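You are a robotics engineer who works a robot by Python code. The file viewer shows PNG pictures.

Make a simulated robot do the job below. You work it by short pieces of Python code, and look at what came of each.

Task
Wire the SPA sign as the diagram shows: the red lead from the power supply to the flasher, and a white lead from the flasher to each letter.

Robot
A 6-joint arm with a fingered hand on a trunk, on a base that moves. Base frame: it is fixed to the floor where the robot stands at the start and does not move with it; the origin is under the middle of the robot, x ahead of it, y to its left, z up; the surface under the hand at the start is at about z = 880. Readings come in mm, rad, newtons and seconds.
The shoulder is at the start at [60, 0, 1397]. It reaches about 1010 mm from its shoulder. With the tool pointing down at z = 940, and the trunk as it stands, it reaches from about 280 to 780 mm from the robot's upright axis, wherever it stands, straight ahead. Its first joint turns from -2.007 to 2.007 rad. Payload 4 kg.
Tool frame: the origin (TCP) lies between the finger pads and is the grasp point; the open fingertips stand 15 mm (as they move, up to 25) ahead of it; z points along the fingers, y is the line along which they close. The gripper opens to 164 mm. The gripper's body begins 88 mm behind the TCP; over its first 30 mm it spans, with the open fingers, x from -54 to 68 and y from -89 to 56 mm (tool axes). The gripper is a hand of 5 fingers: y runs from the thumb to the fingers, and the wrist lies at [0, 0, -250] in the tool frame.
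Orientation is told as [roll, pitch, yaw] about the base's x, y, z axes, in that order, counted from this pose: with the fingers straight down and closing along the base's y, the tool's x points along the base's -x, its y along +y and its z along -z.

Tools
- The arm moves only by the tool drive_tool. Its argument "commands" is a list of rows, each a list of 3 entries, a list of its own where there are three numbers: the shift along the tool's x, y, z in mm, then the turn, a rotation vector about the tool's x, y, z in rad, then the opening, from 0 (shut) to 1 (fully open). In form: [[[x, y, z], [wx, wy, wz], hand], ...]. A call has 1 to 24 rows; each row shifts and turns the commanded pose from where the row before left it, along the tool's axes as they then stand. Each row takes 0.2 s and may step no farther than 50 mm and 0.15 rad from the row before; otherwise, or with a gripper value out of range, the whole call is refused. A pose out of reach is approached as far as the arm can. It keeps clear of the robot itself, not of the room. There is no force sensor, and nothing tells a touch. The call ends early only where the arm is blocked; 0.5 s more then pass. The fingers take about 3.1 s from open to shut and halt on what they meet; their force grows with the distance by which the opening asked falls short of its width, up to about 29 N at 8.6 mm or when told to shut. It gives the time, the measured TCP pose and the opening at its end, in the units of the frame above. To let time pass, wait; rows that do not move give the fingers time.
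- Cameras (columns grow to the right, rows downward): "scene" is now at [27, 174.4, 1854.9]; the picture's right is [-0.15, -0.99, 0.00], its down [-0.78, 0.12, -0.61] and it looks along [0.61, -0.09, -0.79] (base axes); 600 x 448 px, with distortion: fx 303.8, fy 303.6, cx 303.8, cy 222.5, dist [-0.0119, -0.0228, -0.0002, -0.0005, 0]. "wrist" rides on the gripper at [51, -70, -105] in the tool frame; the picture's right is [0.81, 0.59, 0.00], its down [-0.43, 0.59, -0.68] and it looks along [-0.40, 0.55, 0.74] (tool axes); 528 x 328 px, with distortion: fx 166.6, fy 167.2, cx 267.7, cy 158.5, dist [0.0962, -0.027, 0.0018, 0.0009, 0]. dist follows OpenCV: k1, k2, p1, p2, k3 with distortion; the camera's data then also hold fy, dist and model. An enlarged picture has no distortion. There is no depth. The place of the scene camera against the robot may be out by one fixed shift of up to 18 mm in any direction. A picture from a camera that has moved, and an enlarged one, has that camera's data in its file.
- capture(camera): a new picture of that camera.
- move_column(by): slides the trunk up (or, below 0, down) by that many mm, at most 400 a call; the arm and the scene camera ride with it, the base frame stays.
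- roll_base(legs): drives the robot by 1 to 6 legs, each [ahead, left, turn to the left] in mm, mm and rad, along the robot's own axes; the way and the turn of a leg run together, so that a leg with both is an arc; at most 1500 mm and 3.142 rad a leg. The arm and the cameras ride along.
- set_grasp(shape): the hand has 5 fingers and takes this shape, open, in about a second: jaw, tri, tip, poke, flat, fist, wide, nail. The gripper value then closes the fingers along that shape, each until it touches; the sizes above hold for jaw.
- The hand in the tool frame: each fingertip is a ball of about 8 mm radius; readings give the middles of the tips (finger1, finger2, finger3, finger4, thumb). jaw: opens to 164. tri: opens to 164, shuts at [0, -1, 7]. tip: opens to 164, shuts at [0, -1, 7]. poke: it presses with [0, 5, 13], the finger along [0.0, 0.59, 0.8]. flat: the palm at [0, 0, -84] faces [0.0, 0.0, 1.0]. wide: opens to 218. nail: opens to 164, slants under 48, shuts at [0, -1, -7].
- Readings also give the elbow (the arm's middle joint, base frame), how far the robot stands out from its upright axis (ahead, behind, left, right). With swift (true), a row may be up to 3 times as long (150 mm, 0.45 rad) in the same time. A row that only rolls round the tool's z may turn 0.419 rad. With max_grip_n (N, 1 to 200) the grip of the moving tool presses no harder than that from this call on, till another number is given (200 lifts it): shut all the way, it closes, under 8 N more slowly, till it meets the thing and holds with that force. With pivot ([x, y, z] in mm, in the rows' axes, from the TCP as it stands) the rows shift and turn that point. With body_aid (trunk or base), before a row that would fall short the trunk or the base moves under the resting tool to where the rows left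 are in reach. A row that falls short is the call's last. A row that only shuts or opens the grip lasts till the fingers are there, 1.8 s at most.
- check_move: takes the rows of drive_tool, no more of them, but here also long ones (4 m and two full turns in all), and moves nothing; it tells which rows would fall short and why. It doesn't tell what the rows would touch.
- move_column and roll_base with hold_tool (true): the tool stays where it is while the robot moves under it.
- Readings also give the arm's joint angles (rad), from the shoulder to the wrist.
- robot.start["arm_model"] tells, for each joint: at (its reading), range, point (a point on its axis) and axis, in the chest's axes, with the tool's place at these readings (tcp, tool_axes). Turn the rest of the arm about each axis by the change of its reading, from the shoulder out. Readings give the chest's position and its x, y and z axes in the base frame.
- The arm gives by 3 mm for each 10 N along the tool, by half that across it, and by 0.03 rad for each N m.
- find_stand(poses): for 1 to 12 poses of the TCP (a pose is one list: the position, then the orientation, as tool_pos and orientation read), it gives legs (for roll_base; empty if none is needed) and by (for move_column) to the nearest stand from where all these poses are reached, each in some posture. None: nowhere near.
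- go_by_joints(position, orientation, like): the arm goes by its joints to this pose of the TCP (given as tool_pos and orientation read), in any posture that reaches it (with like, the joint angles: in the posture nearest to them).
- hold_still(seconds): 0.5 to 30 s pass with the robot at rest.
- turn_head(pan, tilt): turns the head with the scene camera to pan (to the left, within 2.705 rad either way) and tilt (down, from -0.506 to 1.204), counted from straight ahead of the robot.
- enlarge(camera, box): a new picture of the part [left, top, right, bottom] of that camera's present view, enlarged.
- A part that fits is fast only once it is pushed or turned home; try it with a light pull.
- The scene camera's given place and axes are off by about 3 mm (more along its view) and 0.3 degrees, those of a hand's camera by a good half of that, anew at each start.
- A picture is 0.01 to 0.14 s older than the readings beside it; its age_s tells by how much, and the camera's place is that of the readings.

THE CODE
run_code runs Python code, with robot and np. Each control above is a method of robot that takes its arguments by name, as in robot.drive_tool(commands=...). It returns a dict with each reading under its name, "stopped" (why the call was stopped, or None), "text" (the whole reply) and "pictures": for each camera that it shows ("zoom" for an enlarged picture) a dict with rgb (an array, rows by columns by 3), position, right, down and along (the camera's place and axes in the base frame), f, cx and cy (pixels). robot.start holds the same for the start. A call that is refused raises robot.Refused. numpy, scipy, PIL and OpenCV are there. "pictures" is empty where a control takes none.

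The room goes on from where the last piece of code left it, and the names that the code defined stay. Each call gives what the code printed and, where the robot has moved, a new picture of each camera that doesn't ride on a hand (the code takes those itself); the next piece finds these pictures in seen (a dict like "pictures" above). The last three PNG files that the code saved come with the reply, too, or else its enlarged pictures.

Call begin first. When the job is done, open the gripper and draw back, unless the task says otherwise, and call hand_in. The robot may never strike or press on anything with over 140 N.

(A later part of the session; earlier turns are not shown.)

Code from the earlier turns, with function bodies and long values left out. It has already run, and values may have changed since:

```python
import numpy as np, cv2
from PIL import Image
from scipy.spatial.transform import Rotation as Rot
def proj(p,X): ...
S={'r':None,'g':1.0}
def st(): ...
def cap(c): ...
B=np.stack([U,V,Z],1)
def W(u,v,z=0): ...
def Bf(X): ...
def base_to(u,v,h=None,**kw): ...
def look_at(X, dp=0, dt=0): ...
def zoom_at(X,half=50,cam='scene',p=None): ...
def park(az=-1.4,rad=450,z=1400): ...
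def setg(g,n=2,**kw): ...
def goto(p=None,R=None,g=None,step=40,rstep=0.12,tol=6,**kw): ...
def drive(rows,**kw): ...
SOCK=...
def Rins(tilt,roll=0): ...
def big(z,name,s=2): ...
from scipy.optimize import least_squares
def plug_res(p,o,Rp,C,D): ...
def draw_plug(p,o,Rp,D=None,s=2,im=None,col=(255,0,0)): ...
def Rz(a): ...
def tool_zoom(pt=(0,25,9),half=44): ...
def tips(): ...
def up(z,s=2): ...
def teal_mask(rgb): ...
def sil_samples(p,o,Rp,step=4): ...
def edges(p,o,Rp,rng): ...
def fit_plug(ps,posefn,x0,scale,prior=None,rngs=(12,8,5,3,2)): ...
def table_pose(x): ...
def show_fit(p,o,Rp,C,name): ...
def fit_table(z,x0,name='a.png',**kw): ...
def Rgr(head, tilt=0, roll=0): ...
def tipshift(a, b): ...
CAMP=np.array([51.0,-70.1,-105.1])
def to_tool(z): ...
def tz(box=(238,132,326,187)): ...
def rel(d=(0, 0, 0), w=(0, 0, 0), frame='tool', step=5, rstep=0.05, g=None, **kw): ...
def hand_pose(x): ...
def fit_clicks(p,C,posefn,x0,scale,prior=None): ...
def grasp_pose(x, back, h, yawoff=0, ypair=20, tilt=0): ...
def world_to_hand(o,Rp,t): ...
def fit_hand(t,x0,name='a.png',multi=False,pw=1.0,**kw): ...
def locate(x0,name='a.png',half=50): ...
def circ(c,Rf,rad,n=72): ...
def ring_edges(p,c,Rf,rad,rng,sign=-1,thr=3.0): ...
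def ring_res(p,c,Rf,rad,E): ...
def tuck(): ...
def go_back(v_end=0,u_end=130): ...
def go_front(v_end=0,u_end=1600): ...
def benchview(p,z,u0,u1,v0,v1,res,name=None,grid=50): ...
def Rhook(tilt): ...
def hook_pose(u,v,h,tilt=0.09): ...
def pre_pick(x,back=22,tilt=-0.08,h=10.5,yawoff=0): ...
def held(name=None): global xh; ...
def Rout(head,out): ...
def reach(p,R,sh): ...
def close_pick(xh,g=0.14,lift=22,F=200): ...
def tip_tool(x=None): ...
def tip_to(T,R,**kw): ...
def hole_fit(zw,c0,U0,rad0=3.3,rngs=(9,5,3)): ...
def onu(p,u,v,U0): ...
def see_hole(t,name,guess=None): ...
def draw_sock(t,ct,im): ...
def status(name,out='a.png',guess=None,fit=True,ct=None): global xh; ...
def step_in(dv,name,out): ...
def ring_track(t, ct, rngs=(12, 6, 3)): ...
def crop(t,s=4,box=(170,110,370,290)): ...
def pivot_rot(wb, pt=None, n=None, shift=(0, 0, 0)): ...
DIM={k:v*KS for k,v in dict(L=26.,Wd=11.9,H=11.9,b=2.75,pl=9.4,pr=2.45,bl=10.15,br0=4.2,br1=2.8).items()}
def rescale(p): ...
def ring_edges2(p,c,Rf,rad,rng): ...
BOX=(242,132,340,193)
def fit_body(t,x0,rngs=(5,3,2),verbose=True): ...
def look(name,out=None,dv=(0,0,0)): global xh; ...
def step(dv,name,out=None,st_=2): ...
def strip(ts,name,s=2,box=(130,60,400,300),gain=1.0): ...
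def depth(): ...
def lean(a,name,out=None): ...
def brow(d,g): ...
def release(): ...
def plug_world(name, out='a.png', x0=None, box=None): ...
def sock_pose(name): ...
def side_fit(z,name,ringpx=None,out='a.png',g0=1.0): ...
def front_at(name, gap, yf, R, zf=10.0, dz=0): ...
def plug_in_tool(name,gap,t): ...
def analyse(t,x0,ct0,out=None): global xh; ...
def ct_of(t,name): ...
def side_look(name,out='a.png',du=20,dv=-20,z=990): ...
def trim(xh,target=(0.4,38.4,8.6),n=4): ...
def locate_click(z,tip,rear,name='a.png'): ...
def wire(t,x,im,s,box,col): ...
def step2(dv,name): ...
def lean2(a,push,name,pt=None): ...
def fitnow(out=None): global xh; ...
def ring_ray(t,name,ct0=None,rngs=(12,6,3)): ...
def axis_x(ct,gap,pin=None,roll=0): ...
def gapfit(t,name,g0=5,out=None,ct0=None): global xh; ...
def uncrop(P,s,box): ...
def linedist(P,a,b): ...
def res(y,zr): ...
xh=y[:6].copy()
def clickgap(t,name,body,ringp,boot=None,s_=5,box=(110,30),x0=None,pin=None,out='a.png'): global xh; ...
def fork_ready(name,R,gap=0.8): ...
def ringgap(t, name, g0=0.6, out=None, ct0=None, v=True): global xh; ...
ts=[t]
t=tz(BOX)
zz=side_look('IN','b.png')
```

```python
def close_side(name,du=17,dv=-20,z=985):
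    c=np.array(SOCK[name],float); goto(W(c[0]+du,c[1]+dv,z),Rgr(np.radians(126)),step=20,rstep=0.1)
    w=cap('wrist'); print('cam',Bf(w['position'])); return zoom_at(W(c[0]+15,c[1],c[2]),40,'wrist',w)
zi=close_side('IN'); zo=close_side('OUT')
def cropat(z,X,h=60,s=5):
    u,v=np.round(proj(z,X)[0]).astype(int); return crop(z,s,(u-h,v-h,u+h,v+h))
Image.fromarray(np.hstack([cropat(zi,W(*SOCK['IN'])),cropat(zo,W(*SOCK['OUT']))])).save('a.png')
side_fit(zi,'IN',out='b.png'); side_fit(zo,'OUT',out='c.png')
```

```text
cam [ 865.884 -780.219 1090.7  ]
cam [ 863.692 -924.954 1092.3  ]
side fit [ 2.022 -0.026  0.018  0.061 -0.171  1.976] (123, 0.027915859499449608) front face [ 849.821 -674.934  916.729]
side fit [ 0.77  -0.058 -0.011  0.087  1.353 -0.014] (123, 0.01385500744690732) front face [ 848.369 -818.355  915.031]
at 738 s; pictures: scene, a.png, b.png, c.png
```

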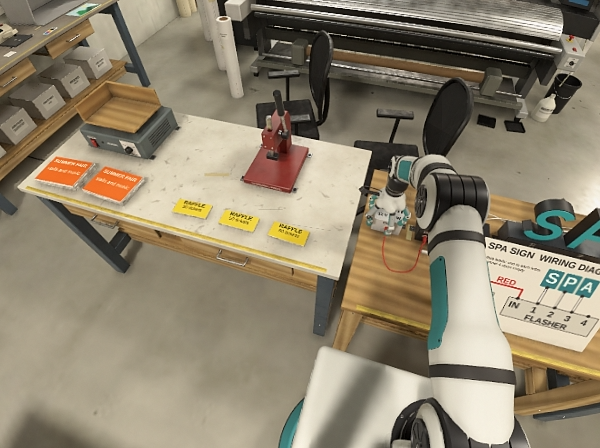

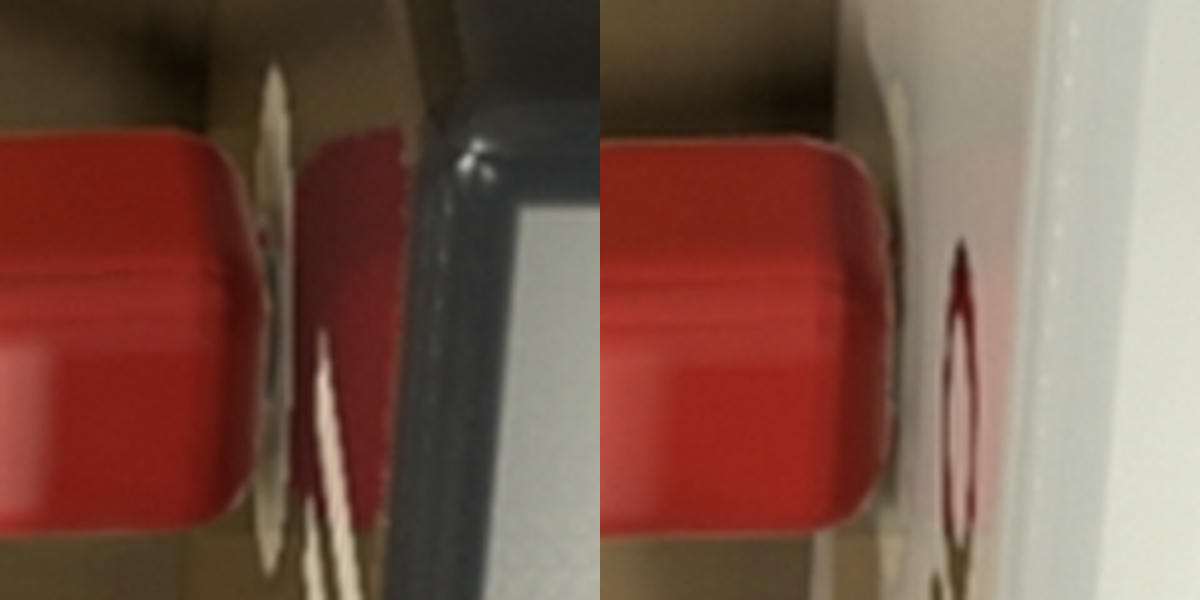

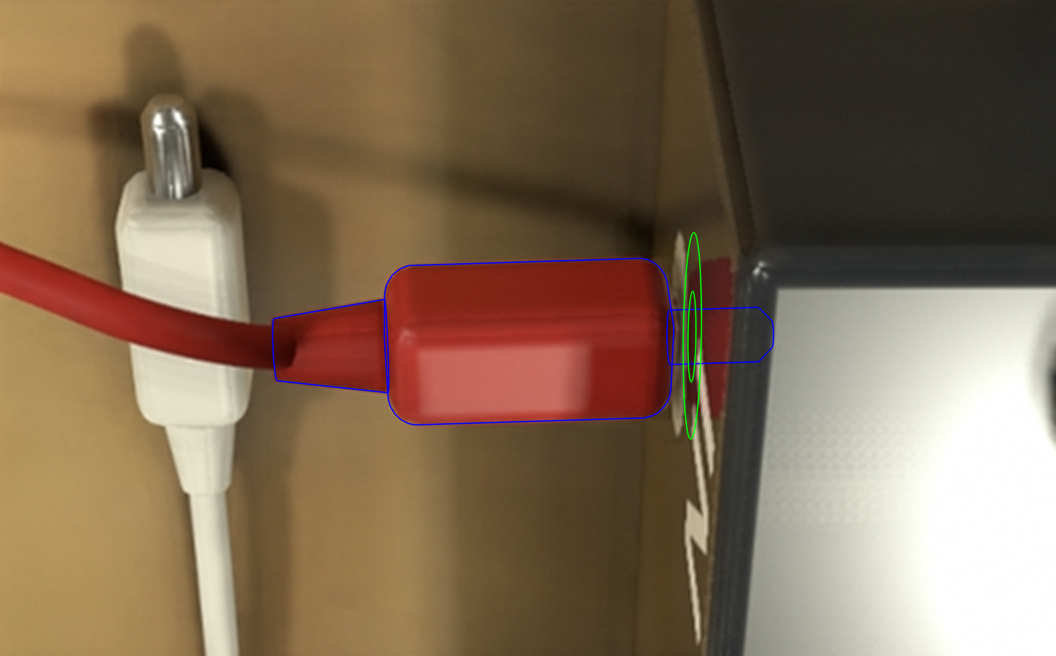

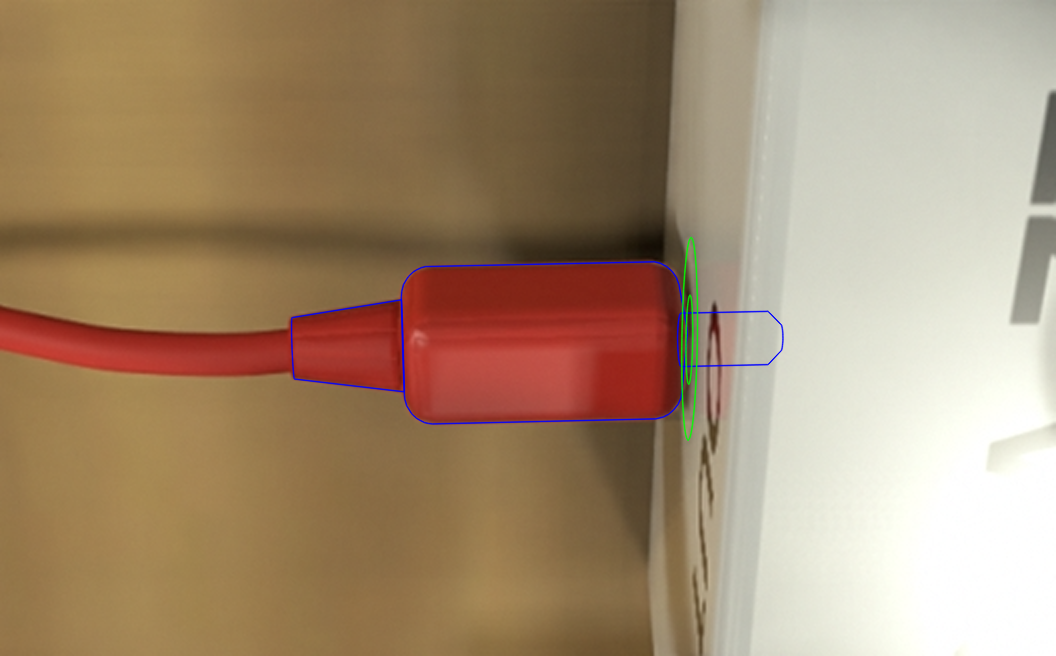

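```python
SOCK['IN']=(848.2,-674.8,914.8)
R=Rins(0.2)
goto(W(890,-690,1000),Rins(0.1),step=20,rstep=0.1)
t,x=fork_ready('IN',R); pr=plug_in_tool('IN',0.8,t); print('pred',pr)
def onray(x,pr):
    w=x[:3]-CAMP; w/=np.linalg.norm(w); return CAMP+w*((pr[:3]-CAMP)@w)
o=onray(x,pr); print('on ray',o)
rel((0,-(o[0]-0.4),-22),frame='bench',step=6)
t=tz(BOX); y=ringgap(t,'IN',0.8)
setg(0.08,1,max_grip_n=8); tips()
t=tz(BOX); ts=[t]; y=ringgap(t,'IN',0.8,out='a.png')
```

```text
in hand [ 0.499 44.261 33.706  0.025  0.285  0.043] tip [ 0.28  53.109 36.295] 54 (54, 0.045414107186458136)
pred [-0.135 46.381 39.032  0.002  0.199  0.   ]
on ray [-0.968 47.584 37.739]
gap 0.29 ct [ 2.4 52.5 16.6] ang [-0.06   0.018  0.047] 33 23 0.3
w 16.5 tips [[10.5, -4.0, 4.1], [7.7, 10.1, 5.1], [-7.4, 10.3, 4.5], [-11.2, -3.5, 3.6], [-0.5, -12.5, 5.1]] tcp [ 903.  -672.3  921. ]
gap 0.71 ct [ 0.8 54.5 18.6] ang [-0.012  0.075  0.004] 28 16 0.28
at 746 s; pictures: scene, b.png, a.png
```

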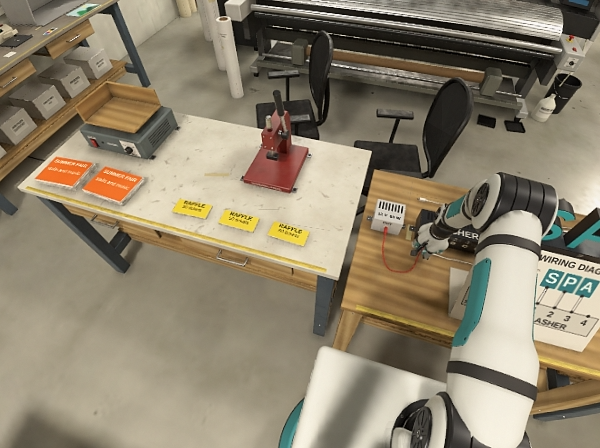

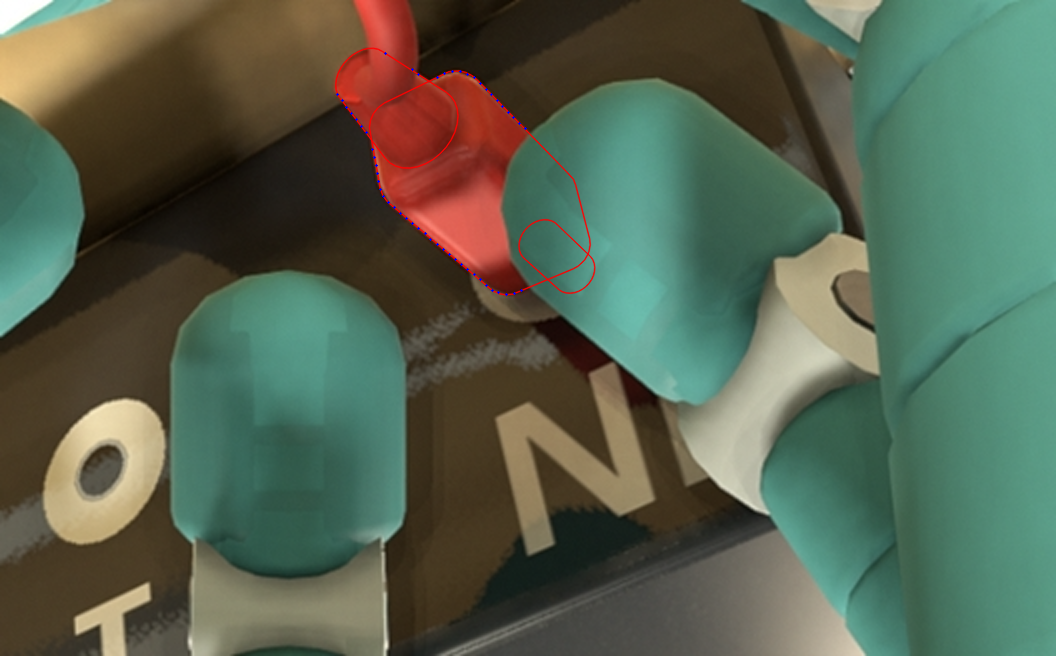

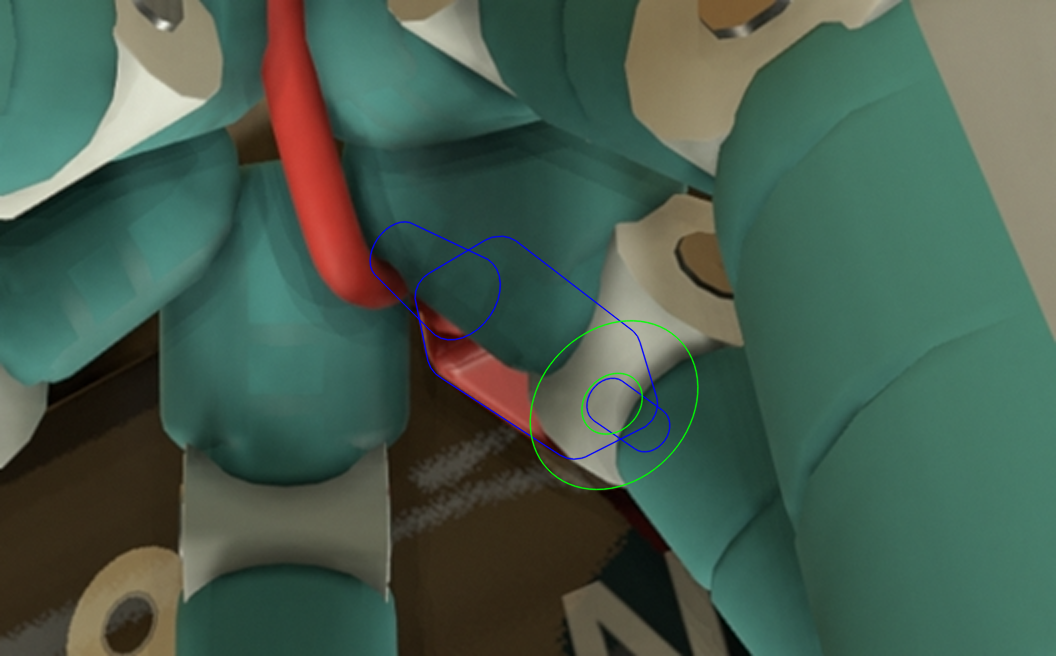

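```python
for i in range(6):
    rel((-2,0,0),frame='bench',step=2); t=tz(BOX); ts.append(t); tips()
    try: y=ringgap(t,'IN',0.6)
    except Exception as e: print(e)
strip(ts,'a.png',s=2,box=(110,40,370,290),gain=1.6)
```

```text
w 16.5 tips [[10.5, -4.0, 4.1], [7.8, 8.9, 4.8], [-6.9, 9.2, 4.8], [-12.0, -4.3, 3.6], [-0.5, -12.5, 5.1]] tcp [ 901.5 -672.4  921.2]
gap 1.2 ct [ 0.7 54.5 19.1] ang [-0.01   0.074 -0.013] 30 15 0.28
w 16.5 tips [[10.5, -4.0, 4.1], [7.9, 8.7, 4.4], [-7.1, 8.0, 3.7], [-11.0, -3.5, 4.0], [-0.5, -12.5, 5.1]] tcp [ 900.2 -673.1  921.6]
gap -0.73 ct [ 2.2 48.6 14.1] ang [0.006 0.069 0.075] 32 16 0.26
w 14.3 tips [[9.8, -3.9, 4.1], [6.6, 5.7, 4.3], [-6.9, 7.4, 3.6], [-10.1, -4.8, 4.1], [0.5, -12.5, 5.1]] tcp [ 898.6 -671.9  920.3]
gap -3.57 ct [ 1.7 48.8 15. ] ang [0.154 0.178 0.041] 30 14 0.25
w 12.1 tips [[11.1, -4.6, 5.0], [6.6, 5.7, 4.3], [-6.9, 7.4, 4.5], [-12.4, -5.1, 5.5], [-0.2, -13.4, 6.6]] tcp [ 898.  -671.8  921.1]
gap -0.15 ct [ 1.9 47.1 14. ] ang [0.007 0.054 0.016] 30 16 0.25
w 12.9 tips [[13.9, -4.8, 7.8], [9.7, 10.2, 6.2], [-10.3, 10.1, 7.1], [-14.4, -4.3, 6.5], [0.0, -14.7, 7.3]] tcp [ 892.2 -674.   921.4]
gap 1.19 ct [ 0.1 46.4 17.8] ang [-0.071 -0.022  0.192] 28 17 0.24
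w 13.1 tips [[13.9, -4.8, 7.8], [8.9, 10.6, 5.9], [-9.7, 12.4, 6.0], [-14.4, -4.3, 6.5], [0.0, -14.7, 7.3]] tcp [ 892.1 -674.1  921.2]
gap 1.77 ct [ 1.  43.7 15.2] ang [-0.137 -0.062  0.134] 25 17 0.23
at 751 s; pictures: scene, a.png
```

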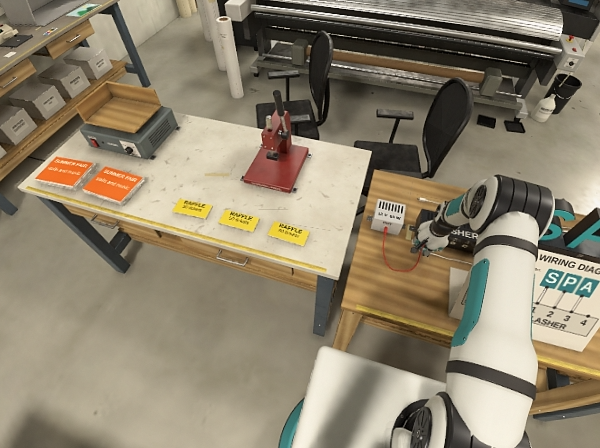

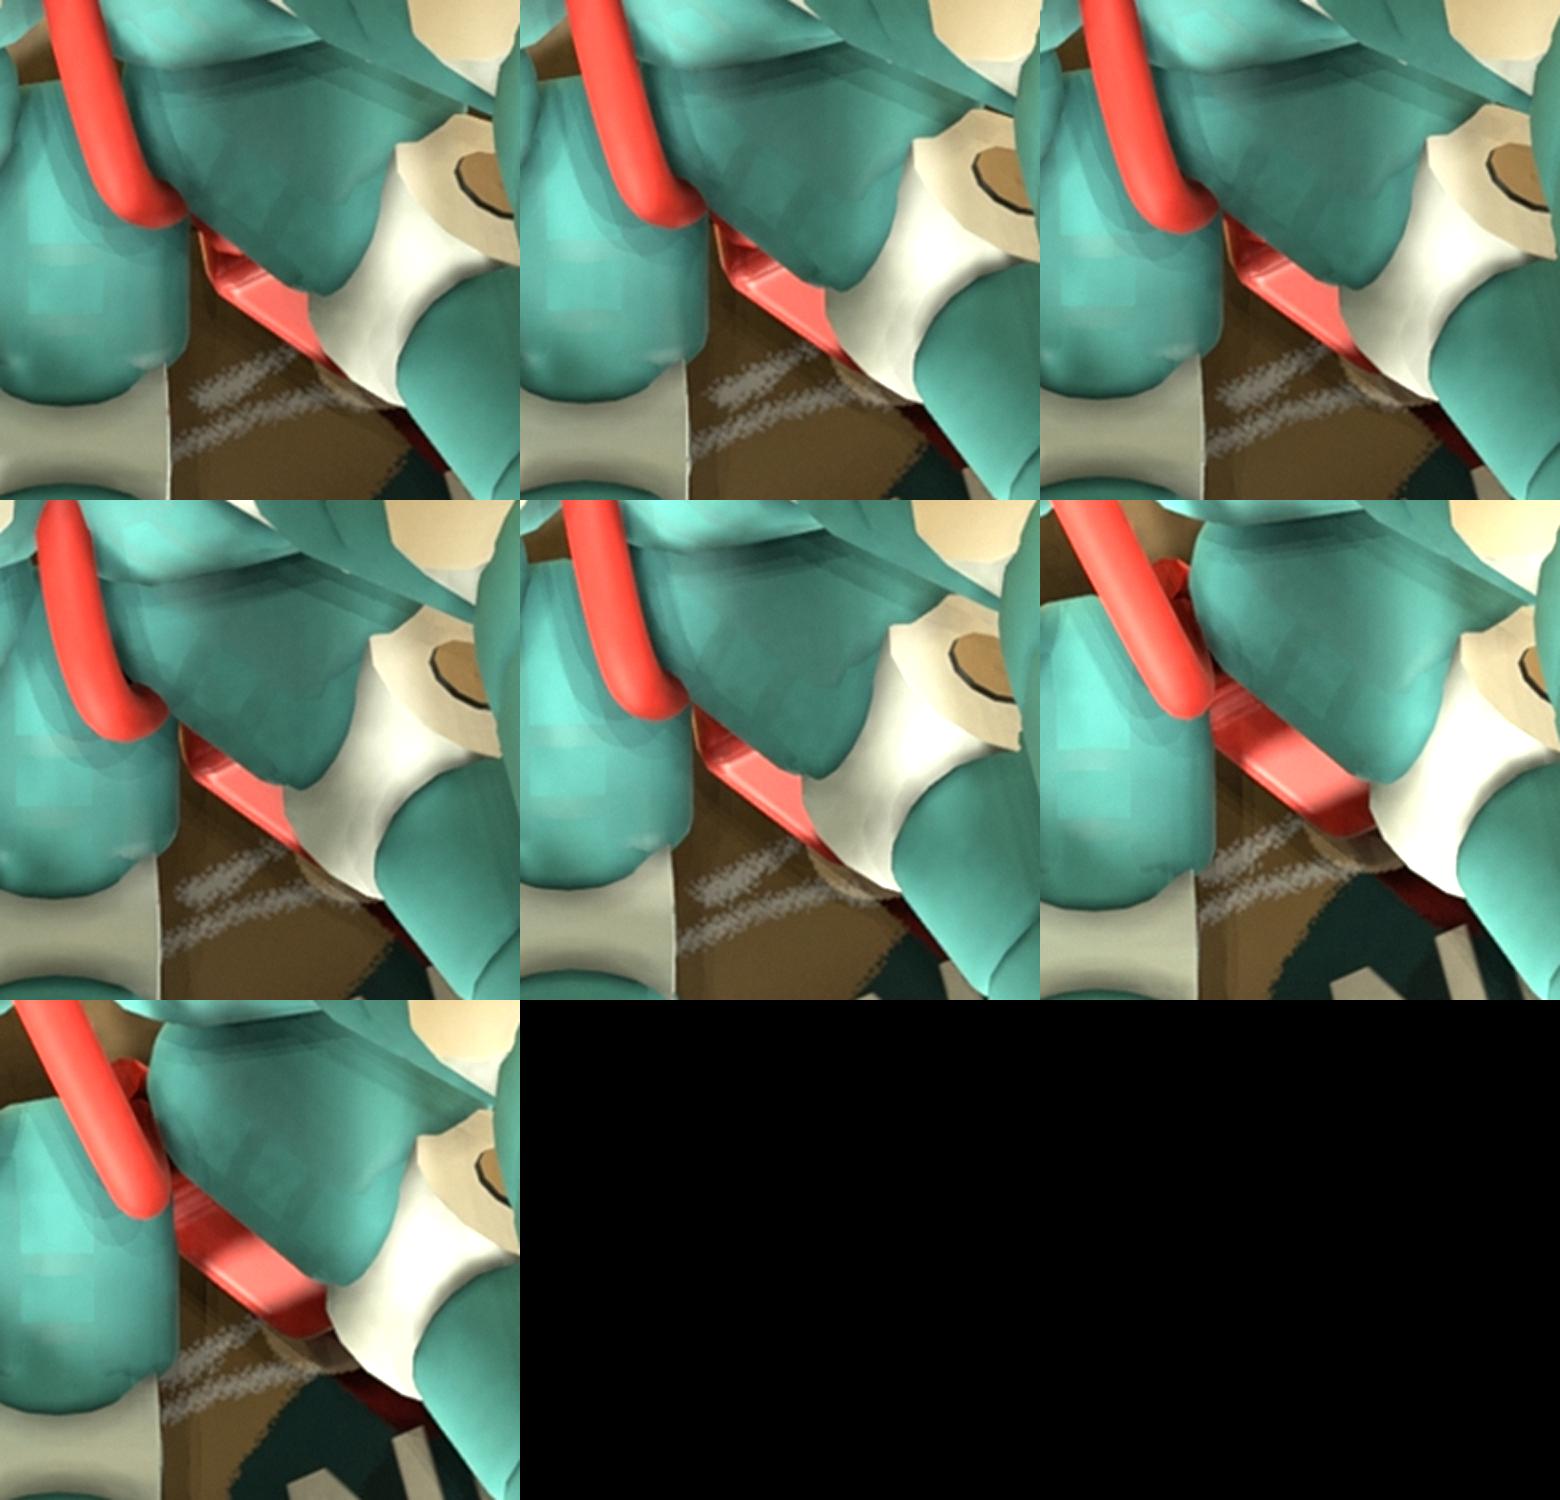

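```python
ts=[t]
for i in range(5):
    rel((-2,0,0),frame='bench',step=2); t=tz(BOX); ts.append(t); tips()
    try: y=ringgap(t,'IN',0.6)
    except Exception as e: print(e)
strip(ts,'a.png',s=2,box=(110,40,370,290),gain=1.6)
```

```text
w 12.6 tips [[13.9, -4.8, 7.8], [8.5, 10.6, 6.0], [-9.5, 9.6, 6.5], [-14.4, -4.3, 6.5], [0.0, -14.7, 7.3]] tcp [ 893.1 -674.7  920.8]
gap 0.97 ct [ 1.3 41.9 14.6] ang [-0.041  0.005  0.093] 26 16 0.21
w 12.8 tips [[13.9, -4.8, 7.8], [8.5, 10.6, 6.0], [-9.3, 10.2, 5.8], [-14.4, -4.3, 6.5], [0.0, -14.7, 7.3]] tcp [ 891.  -673.4  919.8]
gap 0.89 ct [ 0.3 42.7 14.7] ang [-0.023 -0.018  0.161] 27 18 0.2
w 12.9 tips [[13.9, -4.8, 7.8], [8.5, 10.6, 6.0], [-9.3, 10.2, 5.8], [-14.4, -4.3, 6.5], [0.0, -14.7, 7.3]] tcp [ 890.7 -673.6  919.6]
gap 0.74 ct [ 0.3 42.1 13.9] ang [-0.037 -0.039  0.189] 27 17 0.14
w 12.8 tips [[13.9, -4.8, 7.8], [8.5, 10.6, 6.0], [-9.3, 10.2, 5.8], [-14.4, -4.3, 6.5], [0.0, -14.7, 7.3]] tcp [ 890.6 -673.5  919.6]
gap 1.37 ct [ 0.3 42.1 14. ] ang [-0.099 -0.069  0.121] 25 15 0.16
w 12.7 tips [[13.9, -4.8, 7.8], [8.5, 10.6, 6.0], [-9.3, 10.2, 5.8], [-14.4, -4.3, 6.5], [0.0, -14.7, 7.3]] tcp [ 890.2 -672.8  919.2]
gap 0.61 ct [ 0.6 40.7 12.8] ang [-0.007 -0.017  0.174] 28 16 0.21
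at 755 s; pictures: scene, a.png
```

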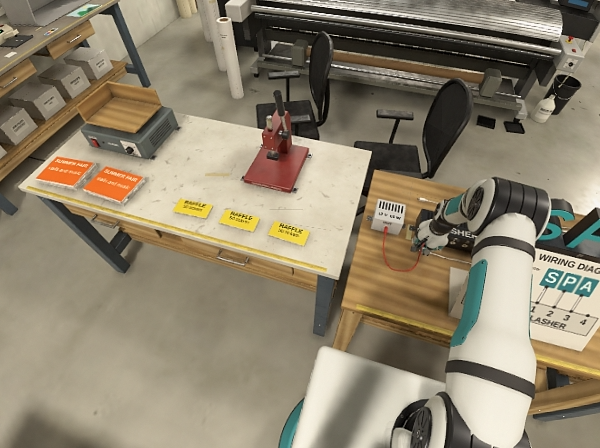

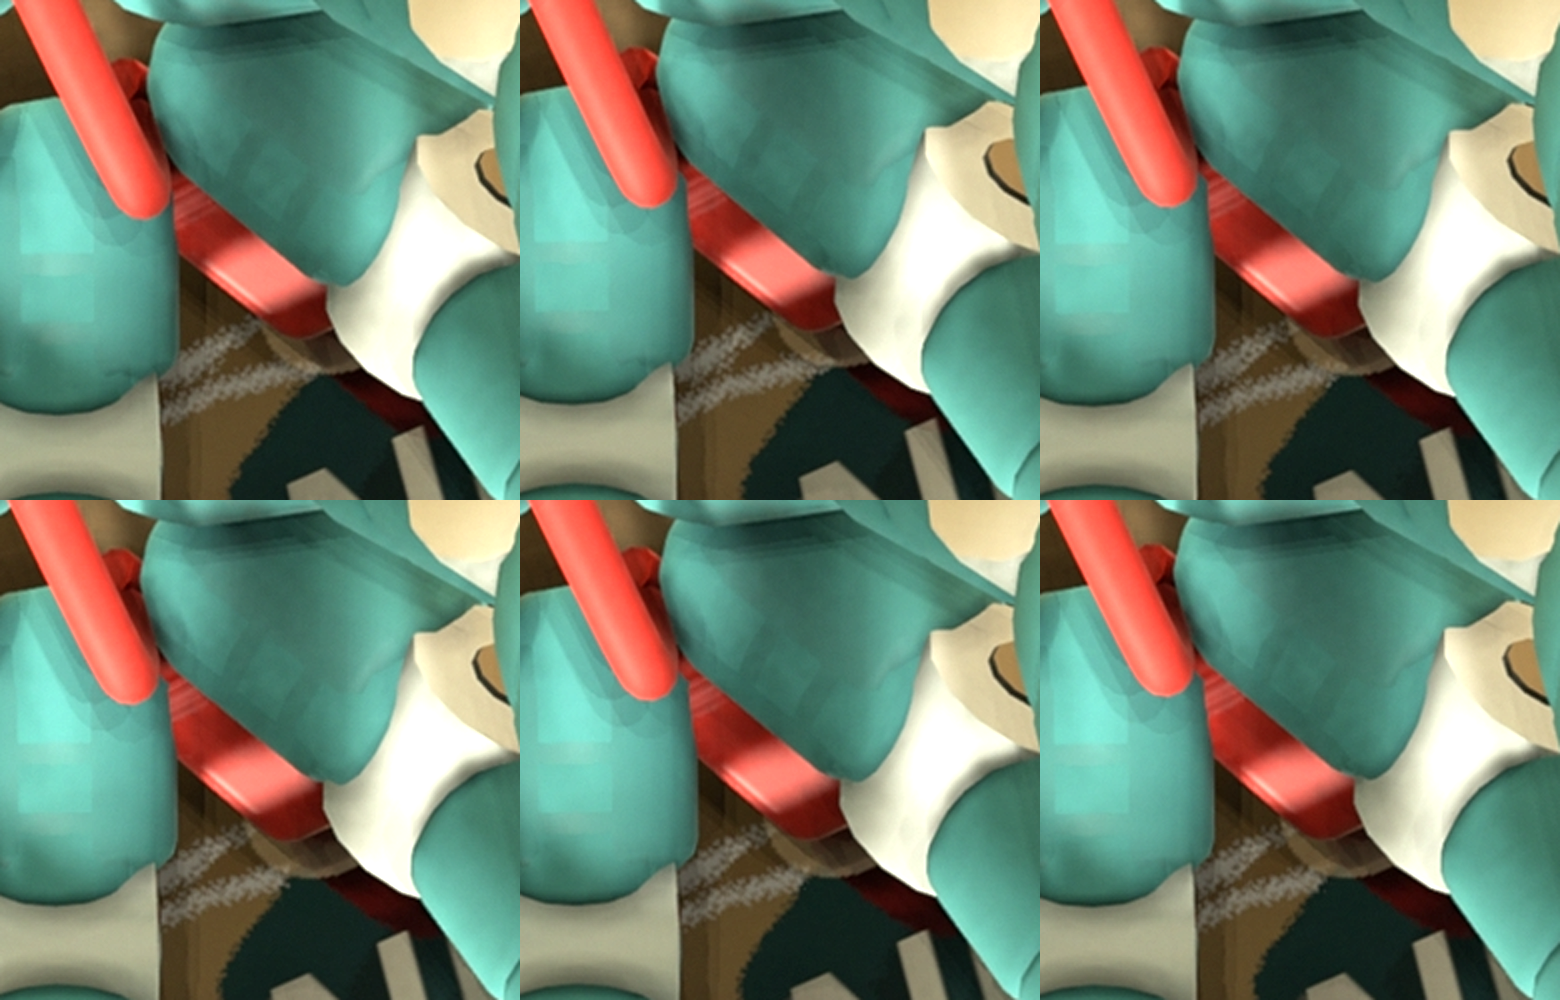

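```python
for tt in ts: print(Bf(tt['tool'][0]).round(1), round(float((B.T@tt['tool'][1])[2,1]),3), round(float((B.T@tt['tool'][1])[1,1]),3), round(float((B.T@tt['tool'][1])[1,2]),3))
print(S['r']['text'])
y=ringgap(t,'IN',0.6,out='a.png')
w=cap('wrist'); big(w,'b.png',2)
```

```text
[ 892.1 -674.1  921.3] 0.196 -0.0 -0.004
[ 890.7 -672.6  920.3] 0.194 -0.0 -0.005
[ 890.5 -674.3  920.2] 0.191 -0.0 -0.005
[ 890.3 -674.4  919.9] 0.19 -0.0 -0.005
[ 890.  -674.   919.5] 0.188 -0.002 -0.005
[ 888.7 -673.7  919.5] 0.184 -0.003 -0.002
clock: 755.3
tool_pos: [1048.5, -381.8, 919.2]
orientation: [0.187, 0.0, 1.87]
gripper_width: 12.7
shape: jaw
fingertips: [[13.9, -4.8, 7.8], [8.5, 10.6, 6.0], [-9.3, 10.2, 5.8], [-14.4, -4.3, 6.5], [0.0, -14.7, 7.3]]
joint angles: [0.08, 1.258, 0.0, 1.293, 0.04, 0.405, -0.12]
elbow: [1344.0, -313.2, 1479.7]
joints allow a turn about the tool's z of: [3.142, -2.793]
trunk travel left (down, up): [-936.0, 54.0]
robot x, y, heading: [1741.6, -220.2, -2.846]
stands out: [754.0, 336.0, 308.0, 321.0]
chest position: [1741.6, -221.7, 1407.8]
chest axes: [[-0.9561, -0.293, 0.0008], [0.293, -0.9561, -0.0011], [0.001, -0.0008, 1.0]]
head pan, tilt: [0.298, 0.948]
gap 0.61 ct [ 0.6 40.7 12.8] ang [-0.007 -0.017  0.174] 28 16 0.21
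at 755 s; pictures: a.png, b.png
```

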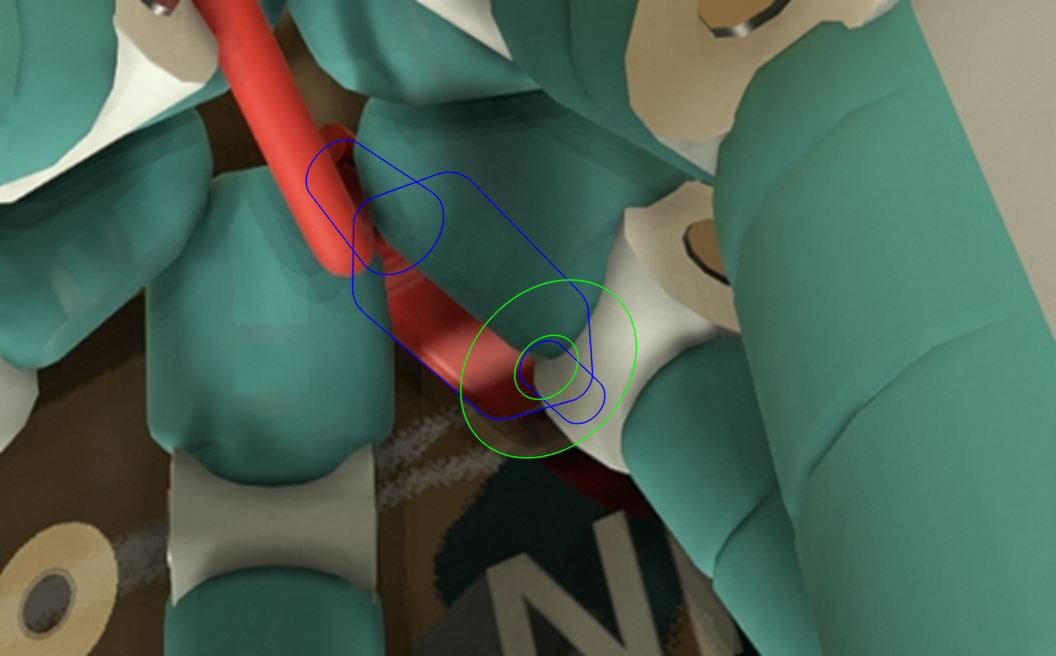

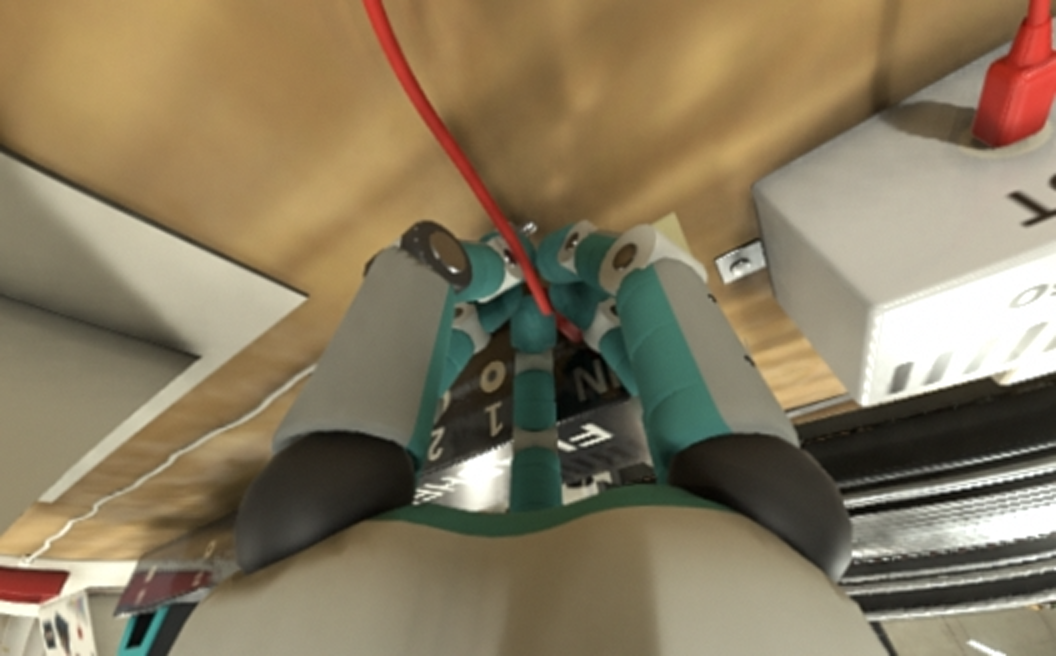

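```python
ts=[t]
for d in [(0,0,2),(0,-2,1),(0,4,0),(0,-2,0)]:
    rel(d,frame='bench',step=2); t=tz(BOX); ts.append(t); y=ringgap(t,'IN',0.6)
tips()
rel((9,0,-2),frame='bench',step=3); tips()
drive([brow([2,0,0],0.13),brow([3,0,0],0.19),brow([2,0,0],0.25)]); tips()
t=tz(BOX); ts.append(t); y=ringgap(t,'IN',0.6)
w=cap('wrist'); big(w,'b.png',2)
strip(ts,'a.png',s=2,box=(110,40,370,290),gain=1.6)
```

```text
gap 0.26 ct [ 0.6 41.8 14. ] ang [-0.017 -0.003  0.134] 25 18 0.23
gap -0.26 ct [ 0.6 40.7 13. ] ang [0.005 0.022 0.168] 24 19 0.23
gap -0.23 ct [ 1.1 42.  14.2] ang [-0.003  0.023  0.142] 24 18 0.2
gap -0.4 ct [ 0.6 42.1 14.5] ang [-0.005  0.016  0.193] 22 18 0.13
w 12.6 tips [[13.9, -4.8, 7.8], [9.1, 12.1, 7.1], [-9.1, 11.5, 7.5], [-14.4, -4.3, 6.5], [0.0, -14.7, 7.3]] tcp [ 892.3 -674.   921.3]
w 12.9 tips [[13.9, -4.8, 7.8], [9.1, 14.5, 7.5], [-8.4, 16.0, 8.0], [-14.4, -4.3, 6.5], [0.0, -14.7, 7.3]] tcp [ 897.1 -674.   921.4]
w 41.3 tips [[26.0, -8.1, 7.4], [10.7, 26.3, 4.6], [-11.2, 24.3, 3.5], [-25.6, -7.7, 7.5], [0.8, -28.0, 7.9]] tcp [ 903.8 -675.6  917.9]
gap -0.28 ct [ 0.1 44.8 11.6] ang [-0.001 -0.007  0.066] 22 10 0.19
at 760 s; pictures: scene, b.png, a.png
```

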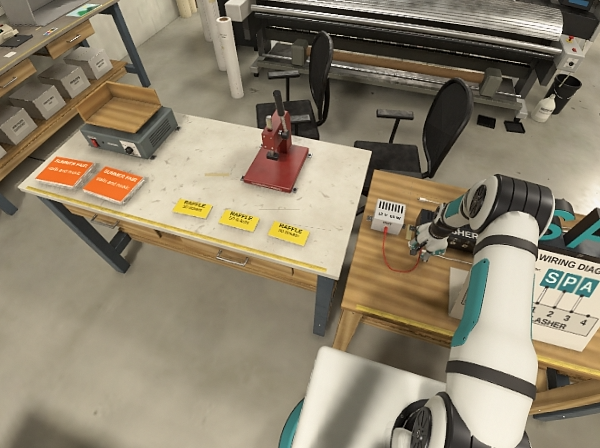

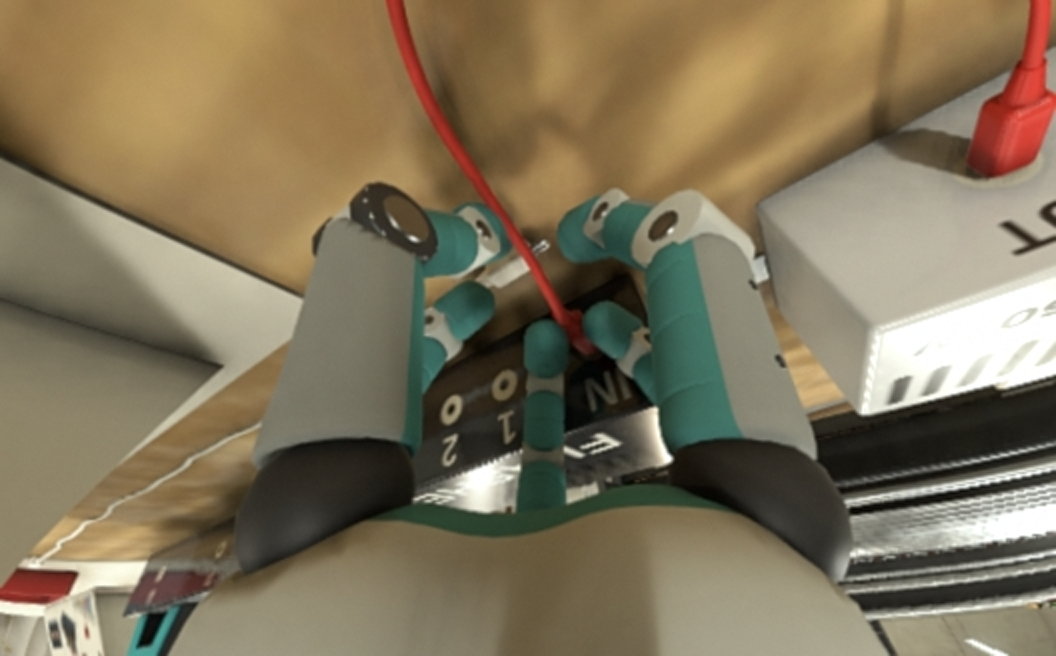

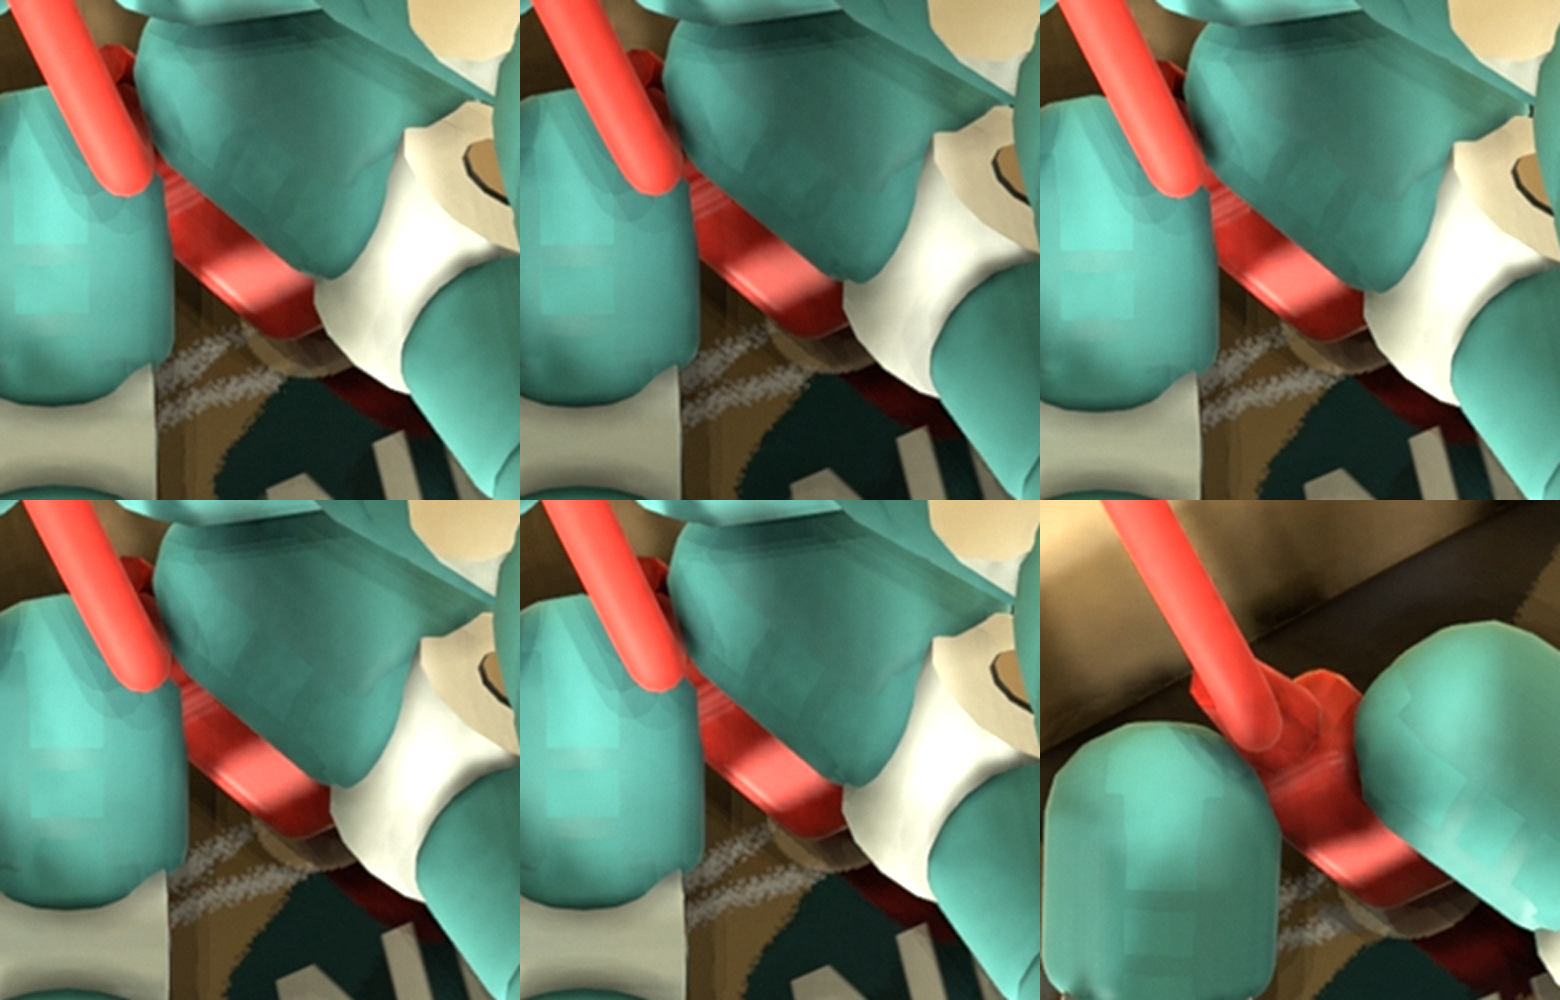

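```python
drive([brow([5,0,0],0.25),brow([5,0,0],0.25),brow([4,0,2],0.32)]); tips()
rel((0,4,15),frame='bench',step=5); w=cap('wrist'); big(w,'c.png',2)
rel((0,0,35),frame='bench',step=8)
goto(W(905,-680,995),Rins(0.05),step=15,rstep=0.05)
setg(0.6); zi=close_side('IN'); side_fit(zi,'IN',out='b.png')
Image.fromarray(np.hstack([cropat(zi,W(*SOCK['IN'])),cropat(zo,W(*SOCK['OUT']))])).save('a.png')
```

```text
w 52.5 tips [[32.4, -9.7, 6.9], [16.4, 36.8, 6.6], [-20.1, 29.6, 7.0], [-32.1, -10.8, 7.3], [0.0, -34.2, 6.2]] tcp [ 910.2 -672.5  924.3]
cam [ 864.936 -781.602 1088.4  ]
side fit [ 0.841 -0.03  -0.009  0.055  0.788  0.035] (121, 0.034109583448736915) front face [ 849.04  -674.019  914.86 ]
at 769 s; pictures: scene, c.png, b.png, a.png
```

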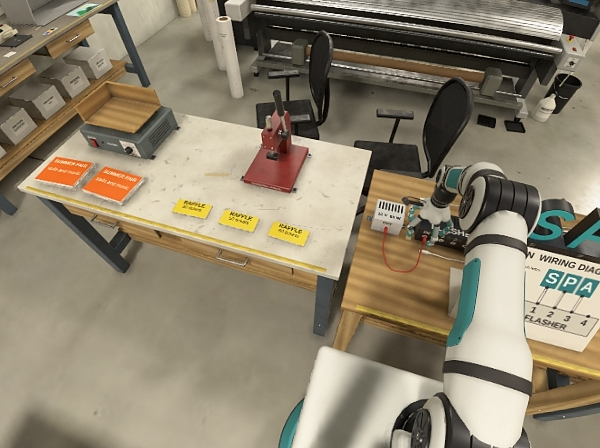

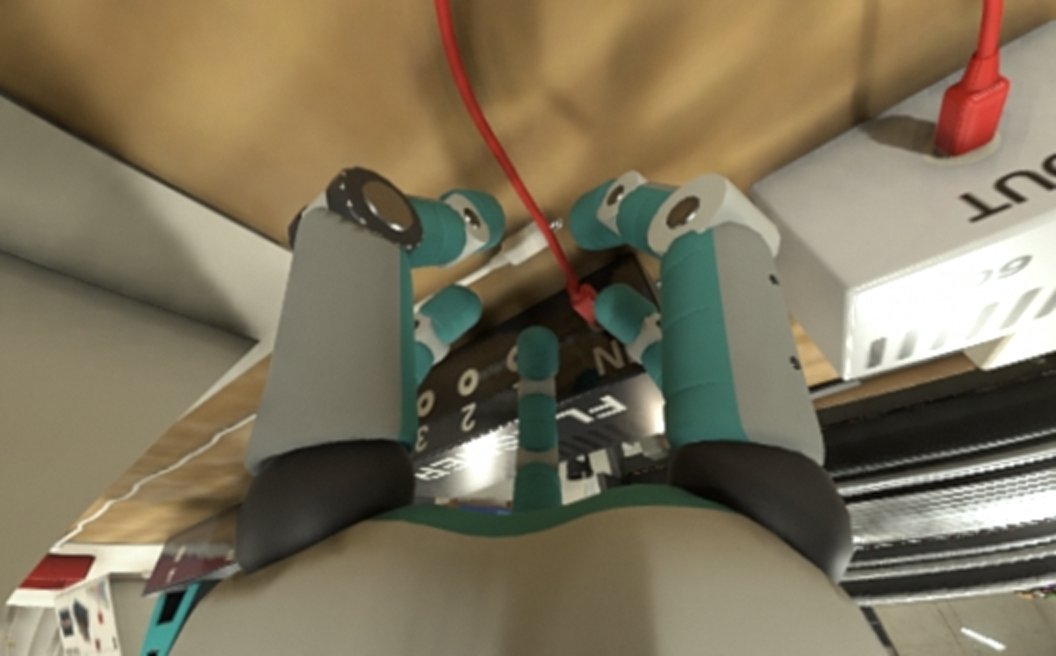

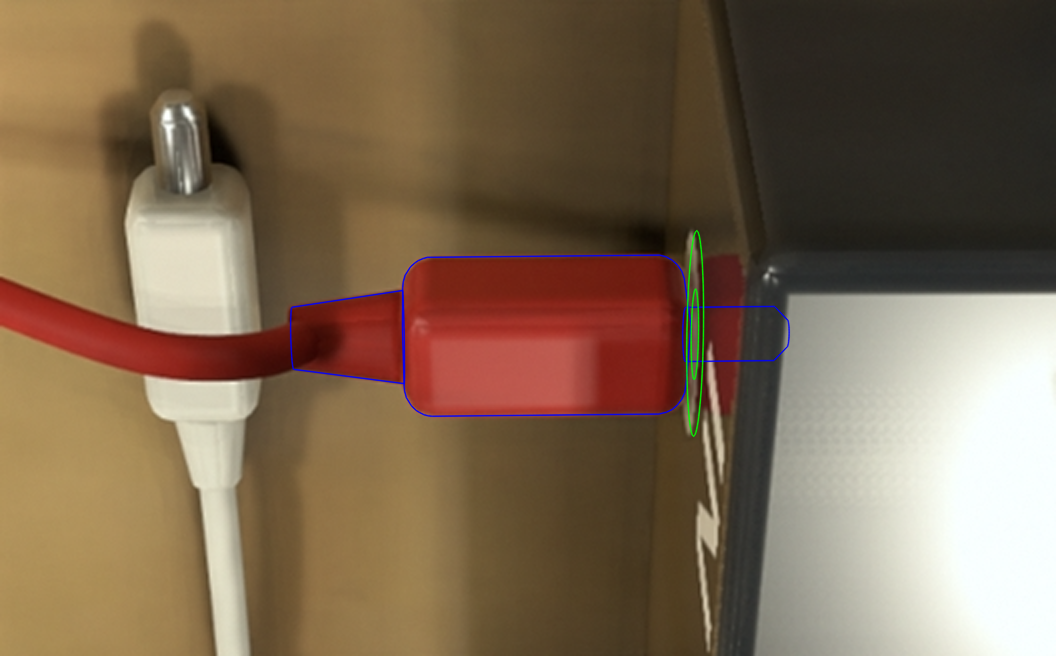

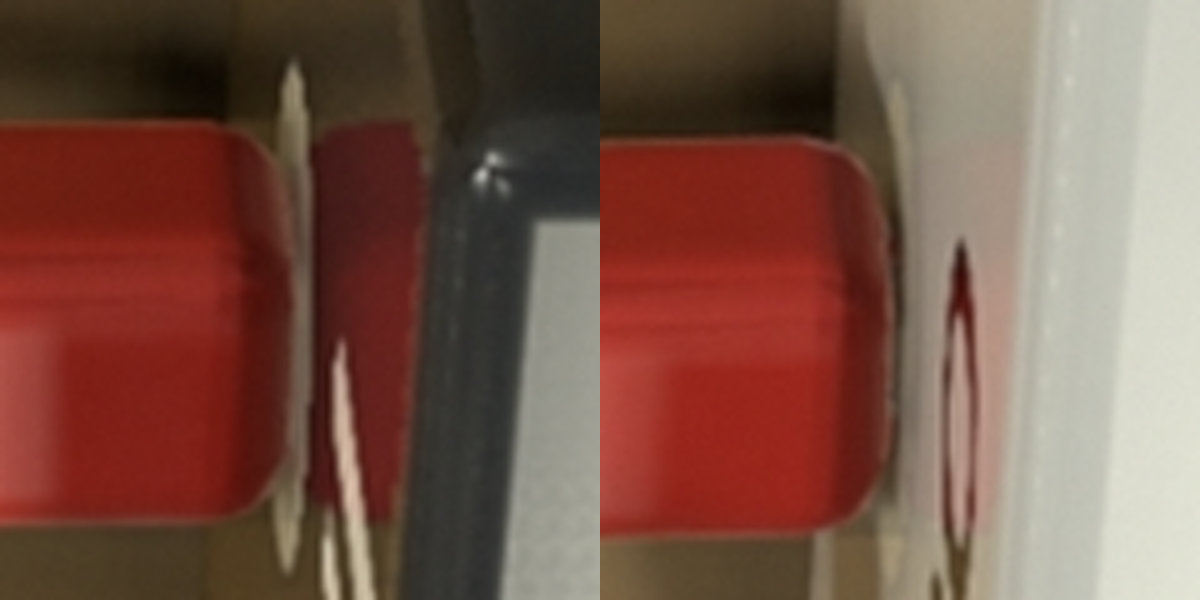

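```python
goto(W(900,-700,1100),Rgr(np.radians(160)),step=30)
goto(W(1000,-710,1300),Rins(0),step=40)
tuck(); base_to(1600,60,np.pi)
park(-0.6,450,1400)
look_at(W(900,-100,880))
s=cap('scene'); big(s,'a.png',2)
benchview(s,884,500,1200,-900,450,1.2,'b.png')
st()
```

```text
base [1596.697   54.916    3.137]
{'clock': 783.4, 'tool_pos': [1080.8, 659.0, 1399.6], 'orientation': [-0.001, 0.003, 1.265], 'gripper_width': 98.0, 'joint angles': [0.693, -0.073, 0.0, 2.005, 0.002, 1.211, -0.093], 'robot x, y, heading': [1510.2, 521.3, -2.848], 'trunk travel left (down, up)': [-929.0, 61.0], 'stands out': [458.0, 335.0, 308.0, 342.0]}
at 783 s; pictures: scene, a.png, b.png
```

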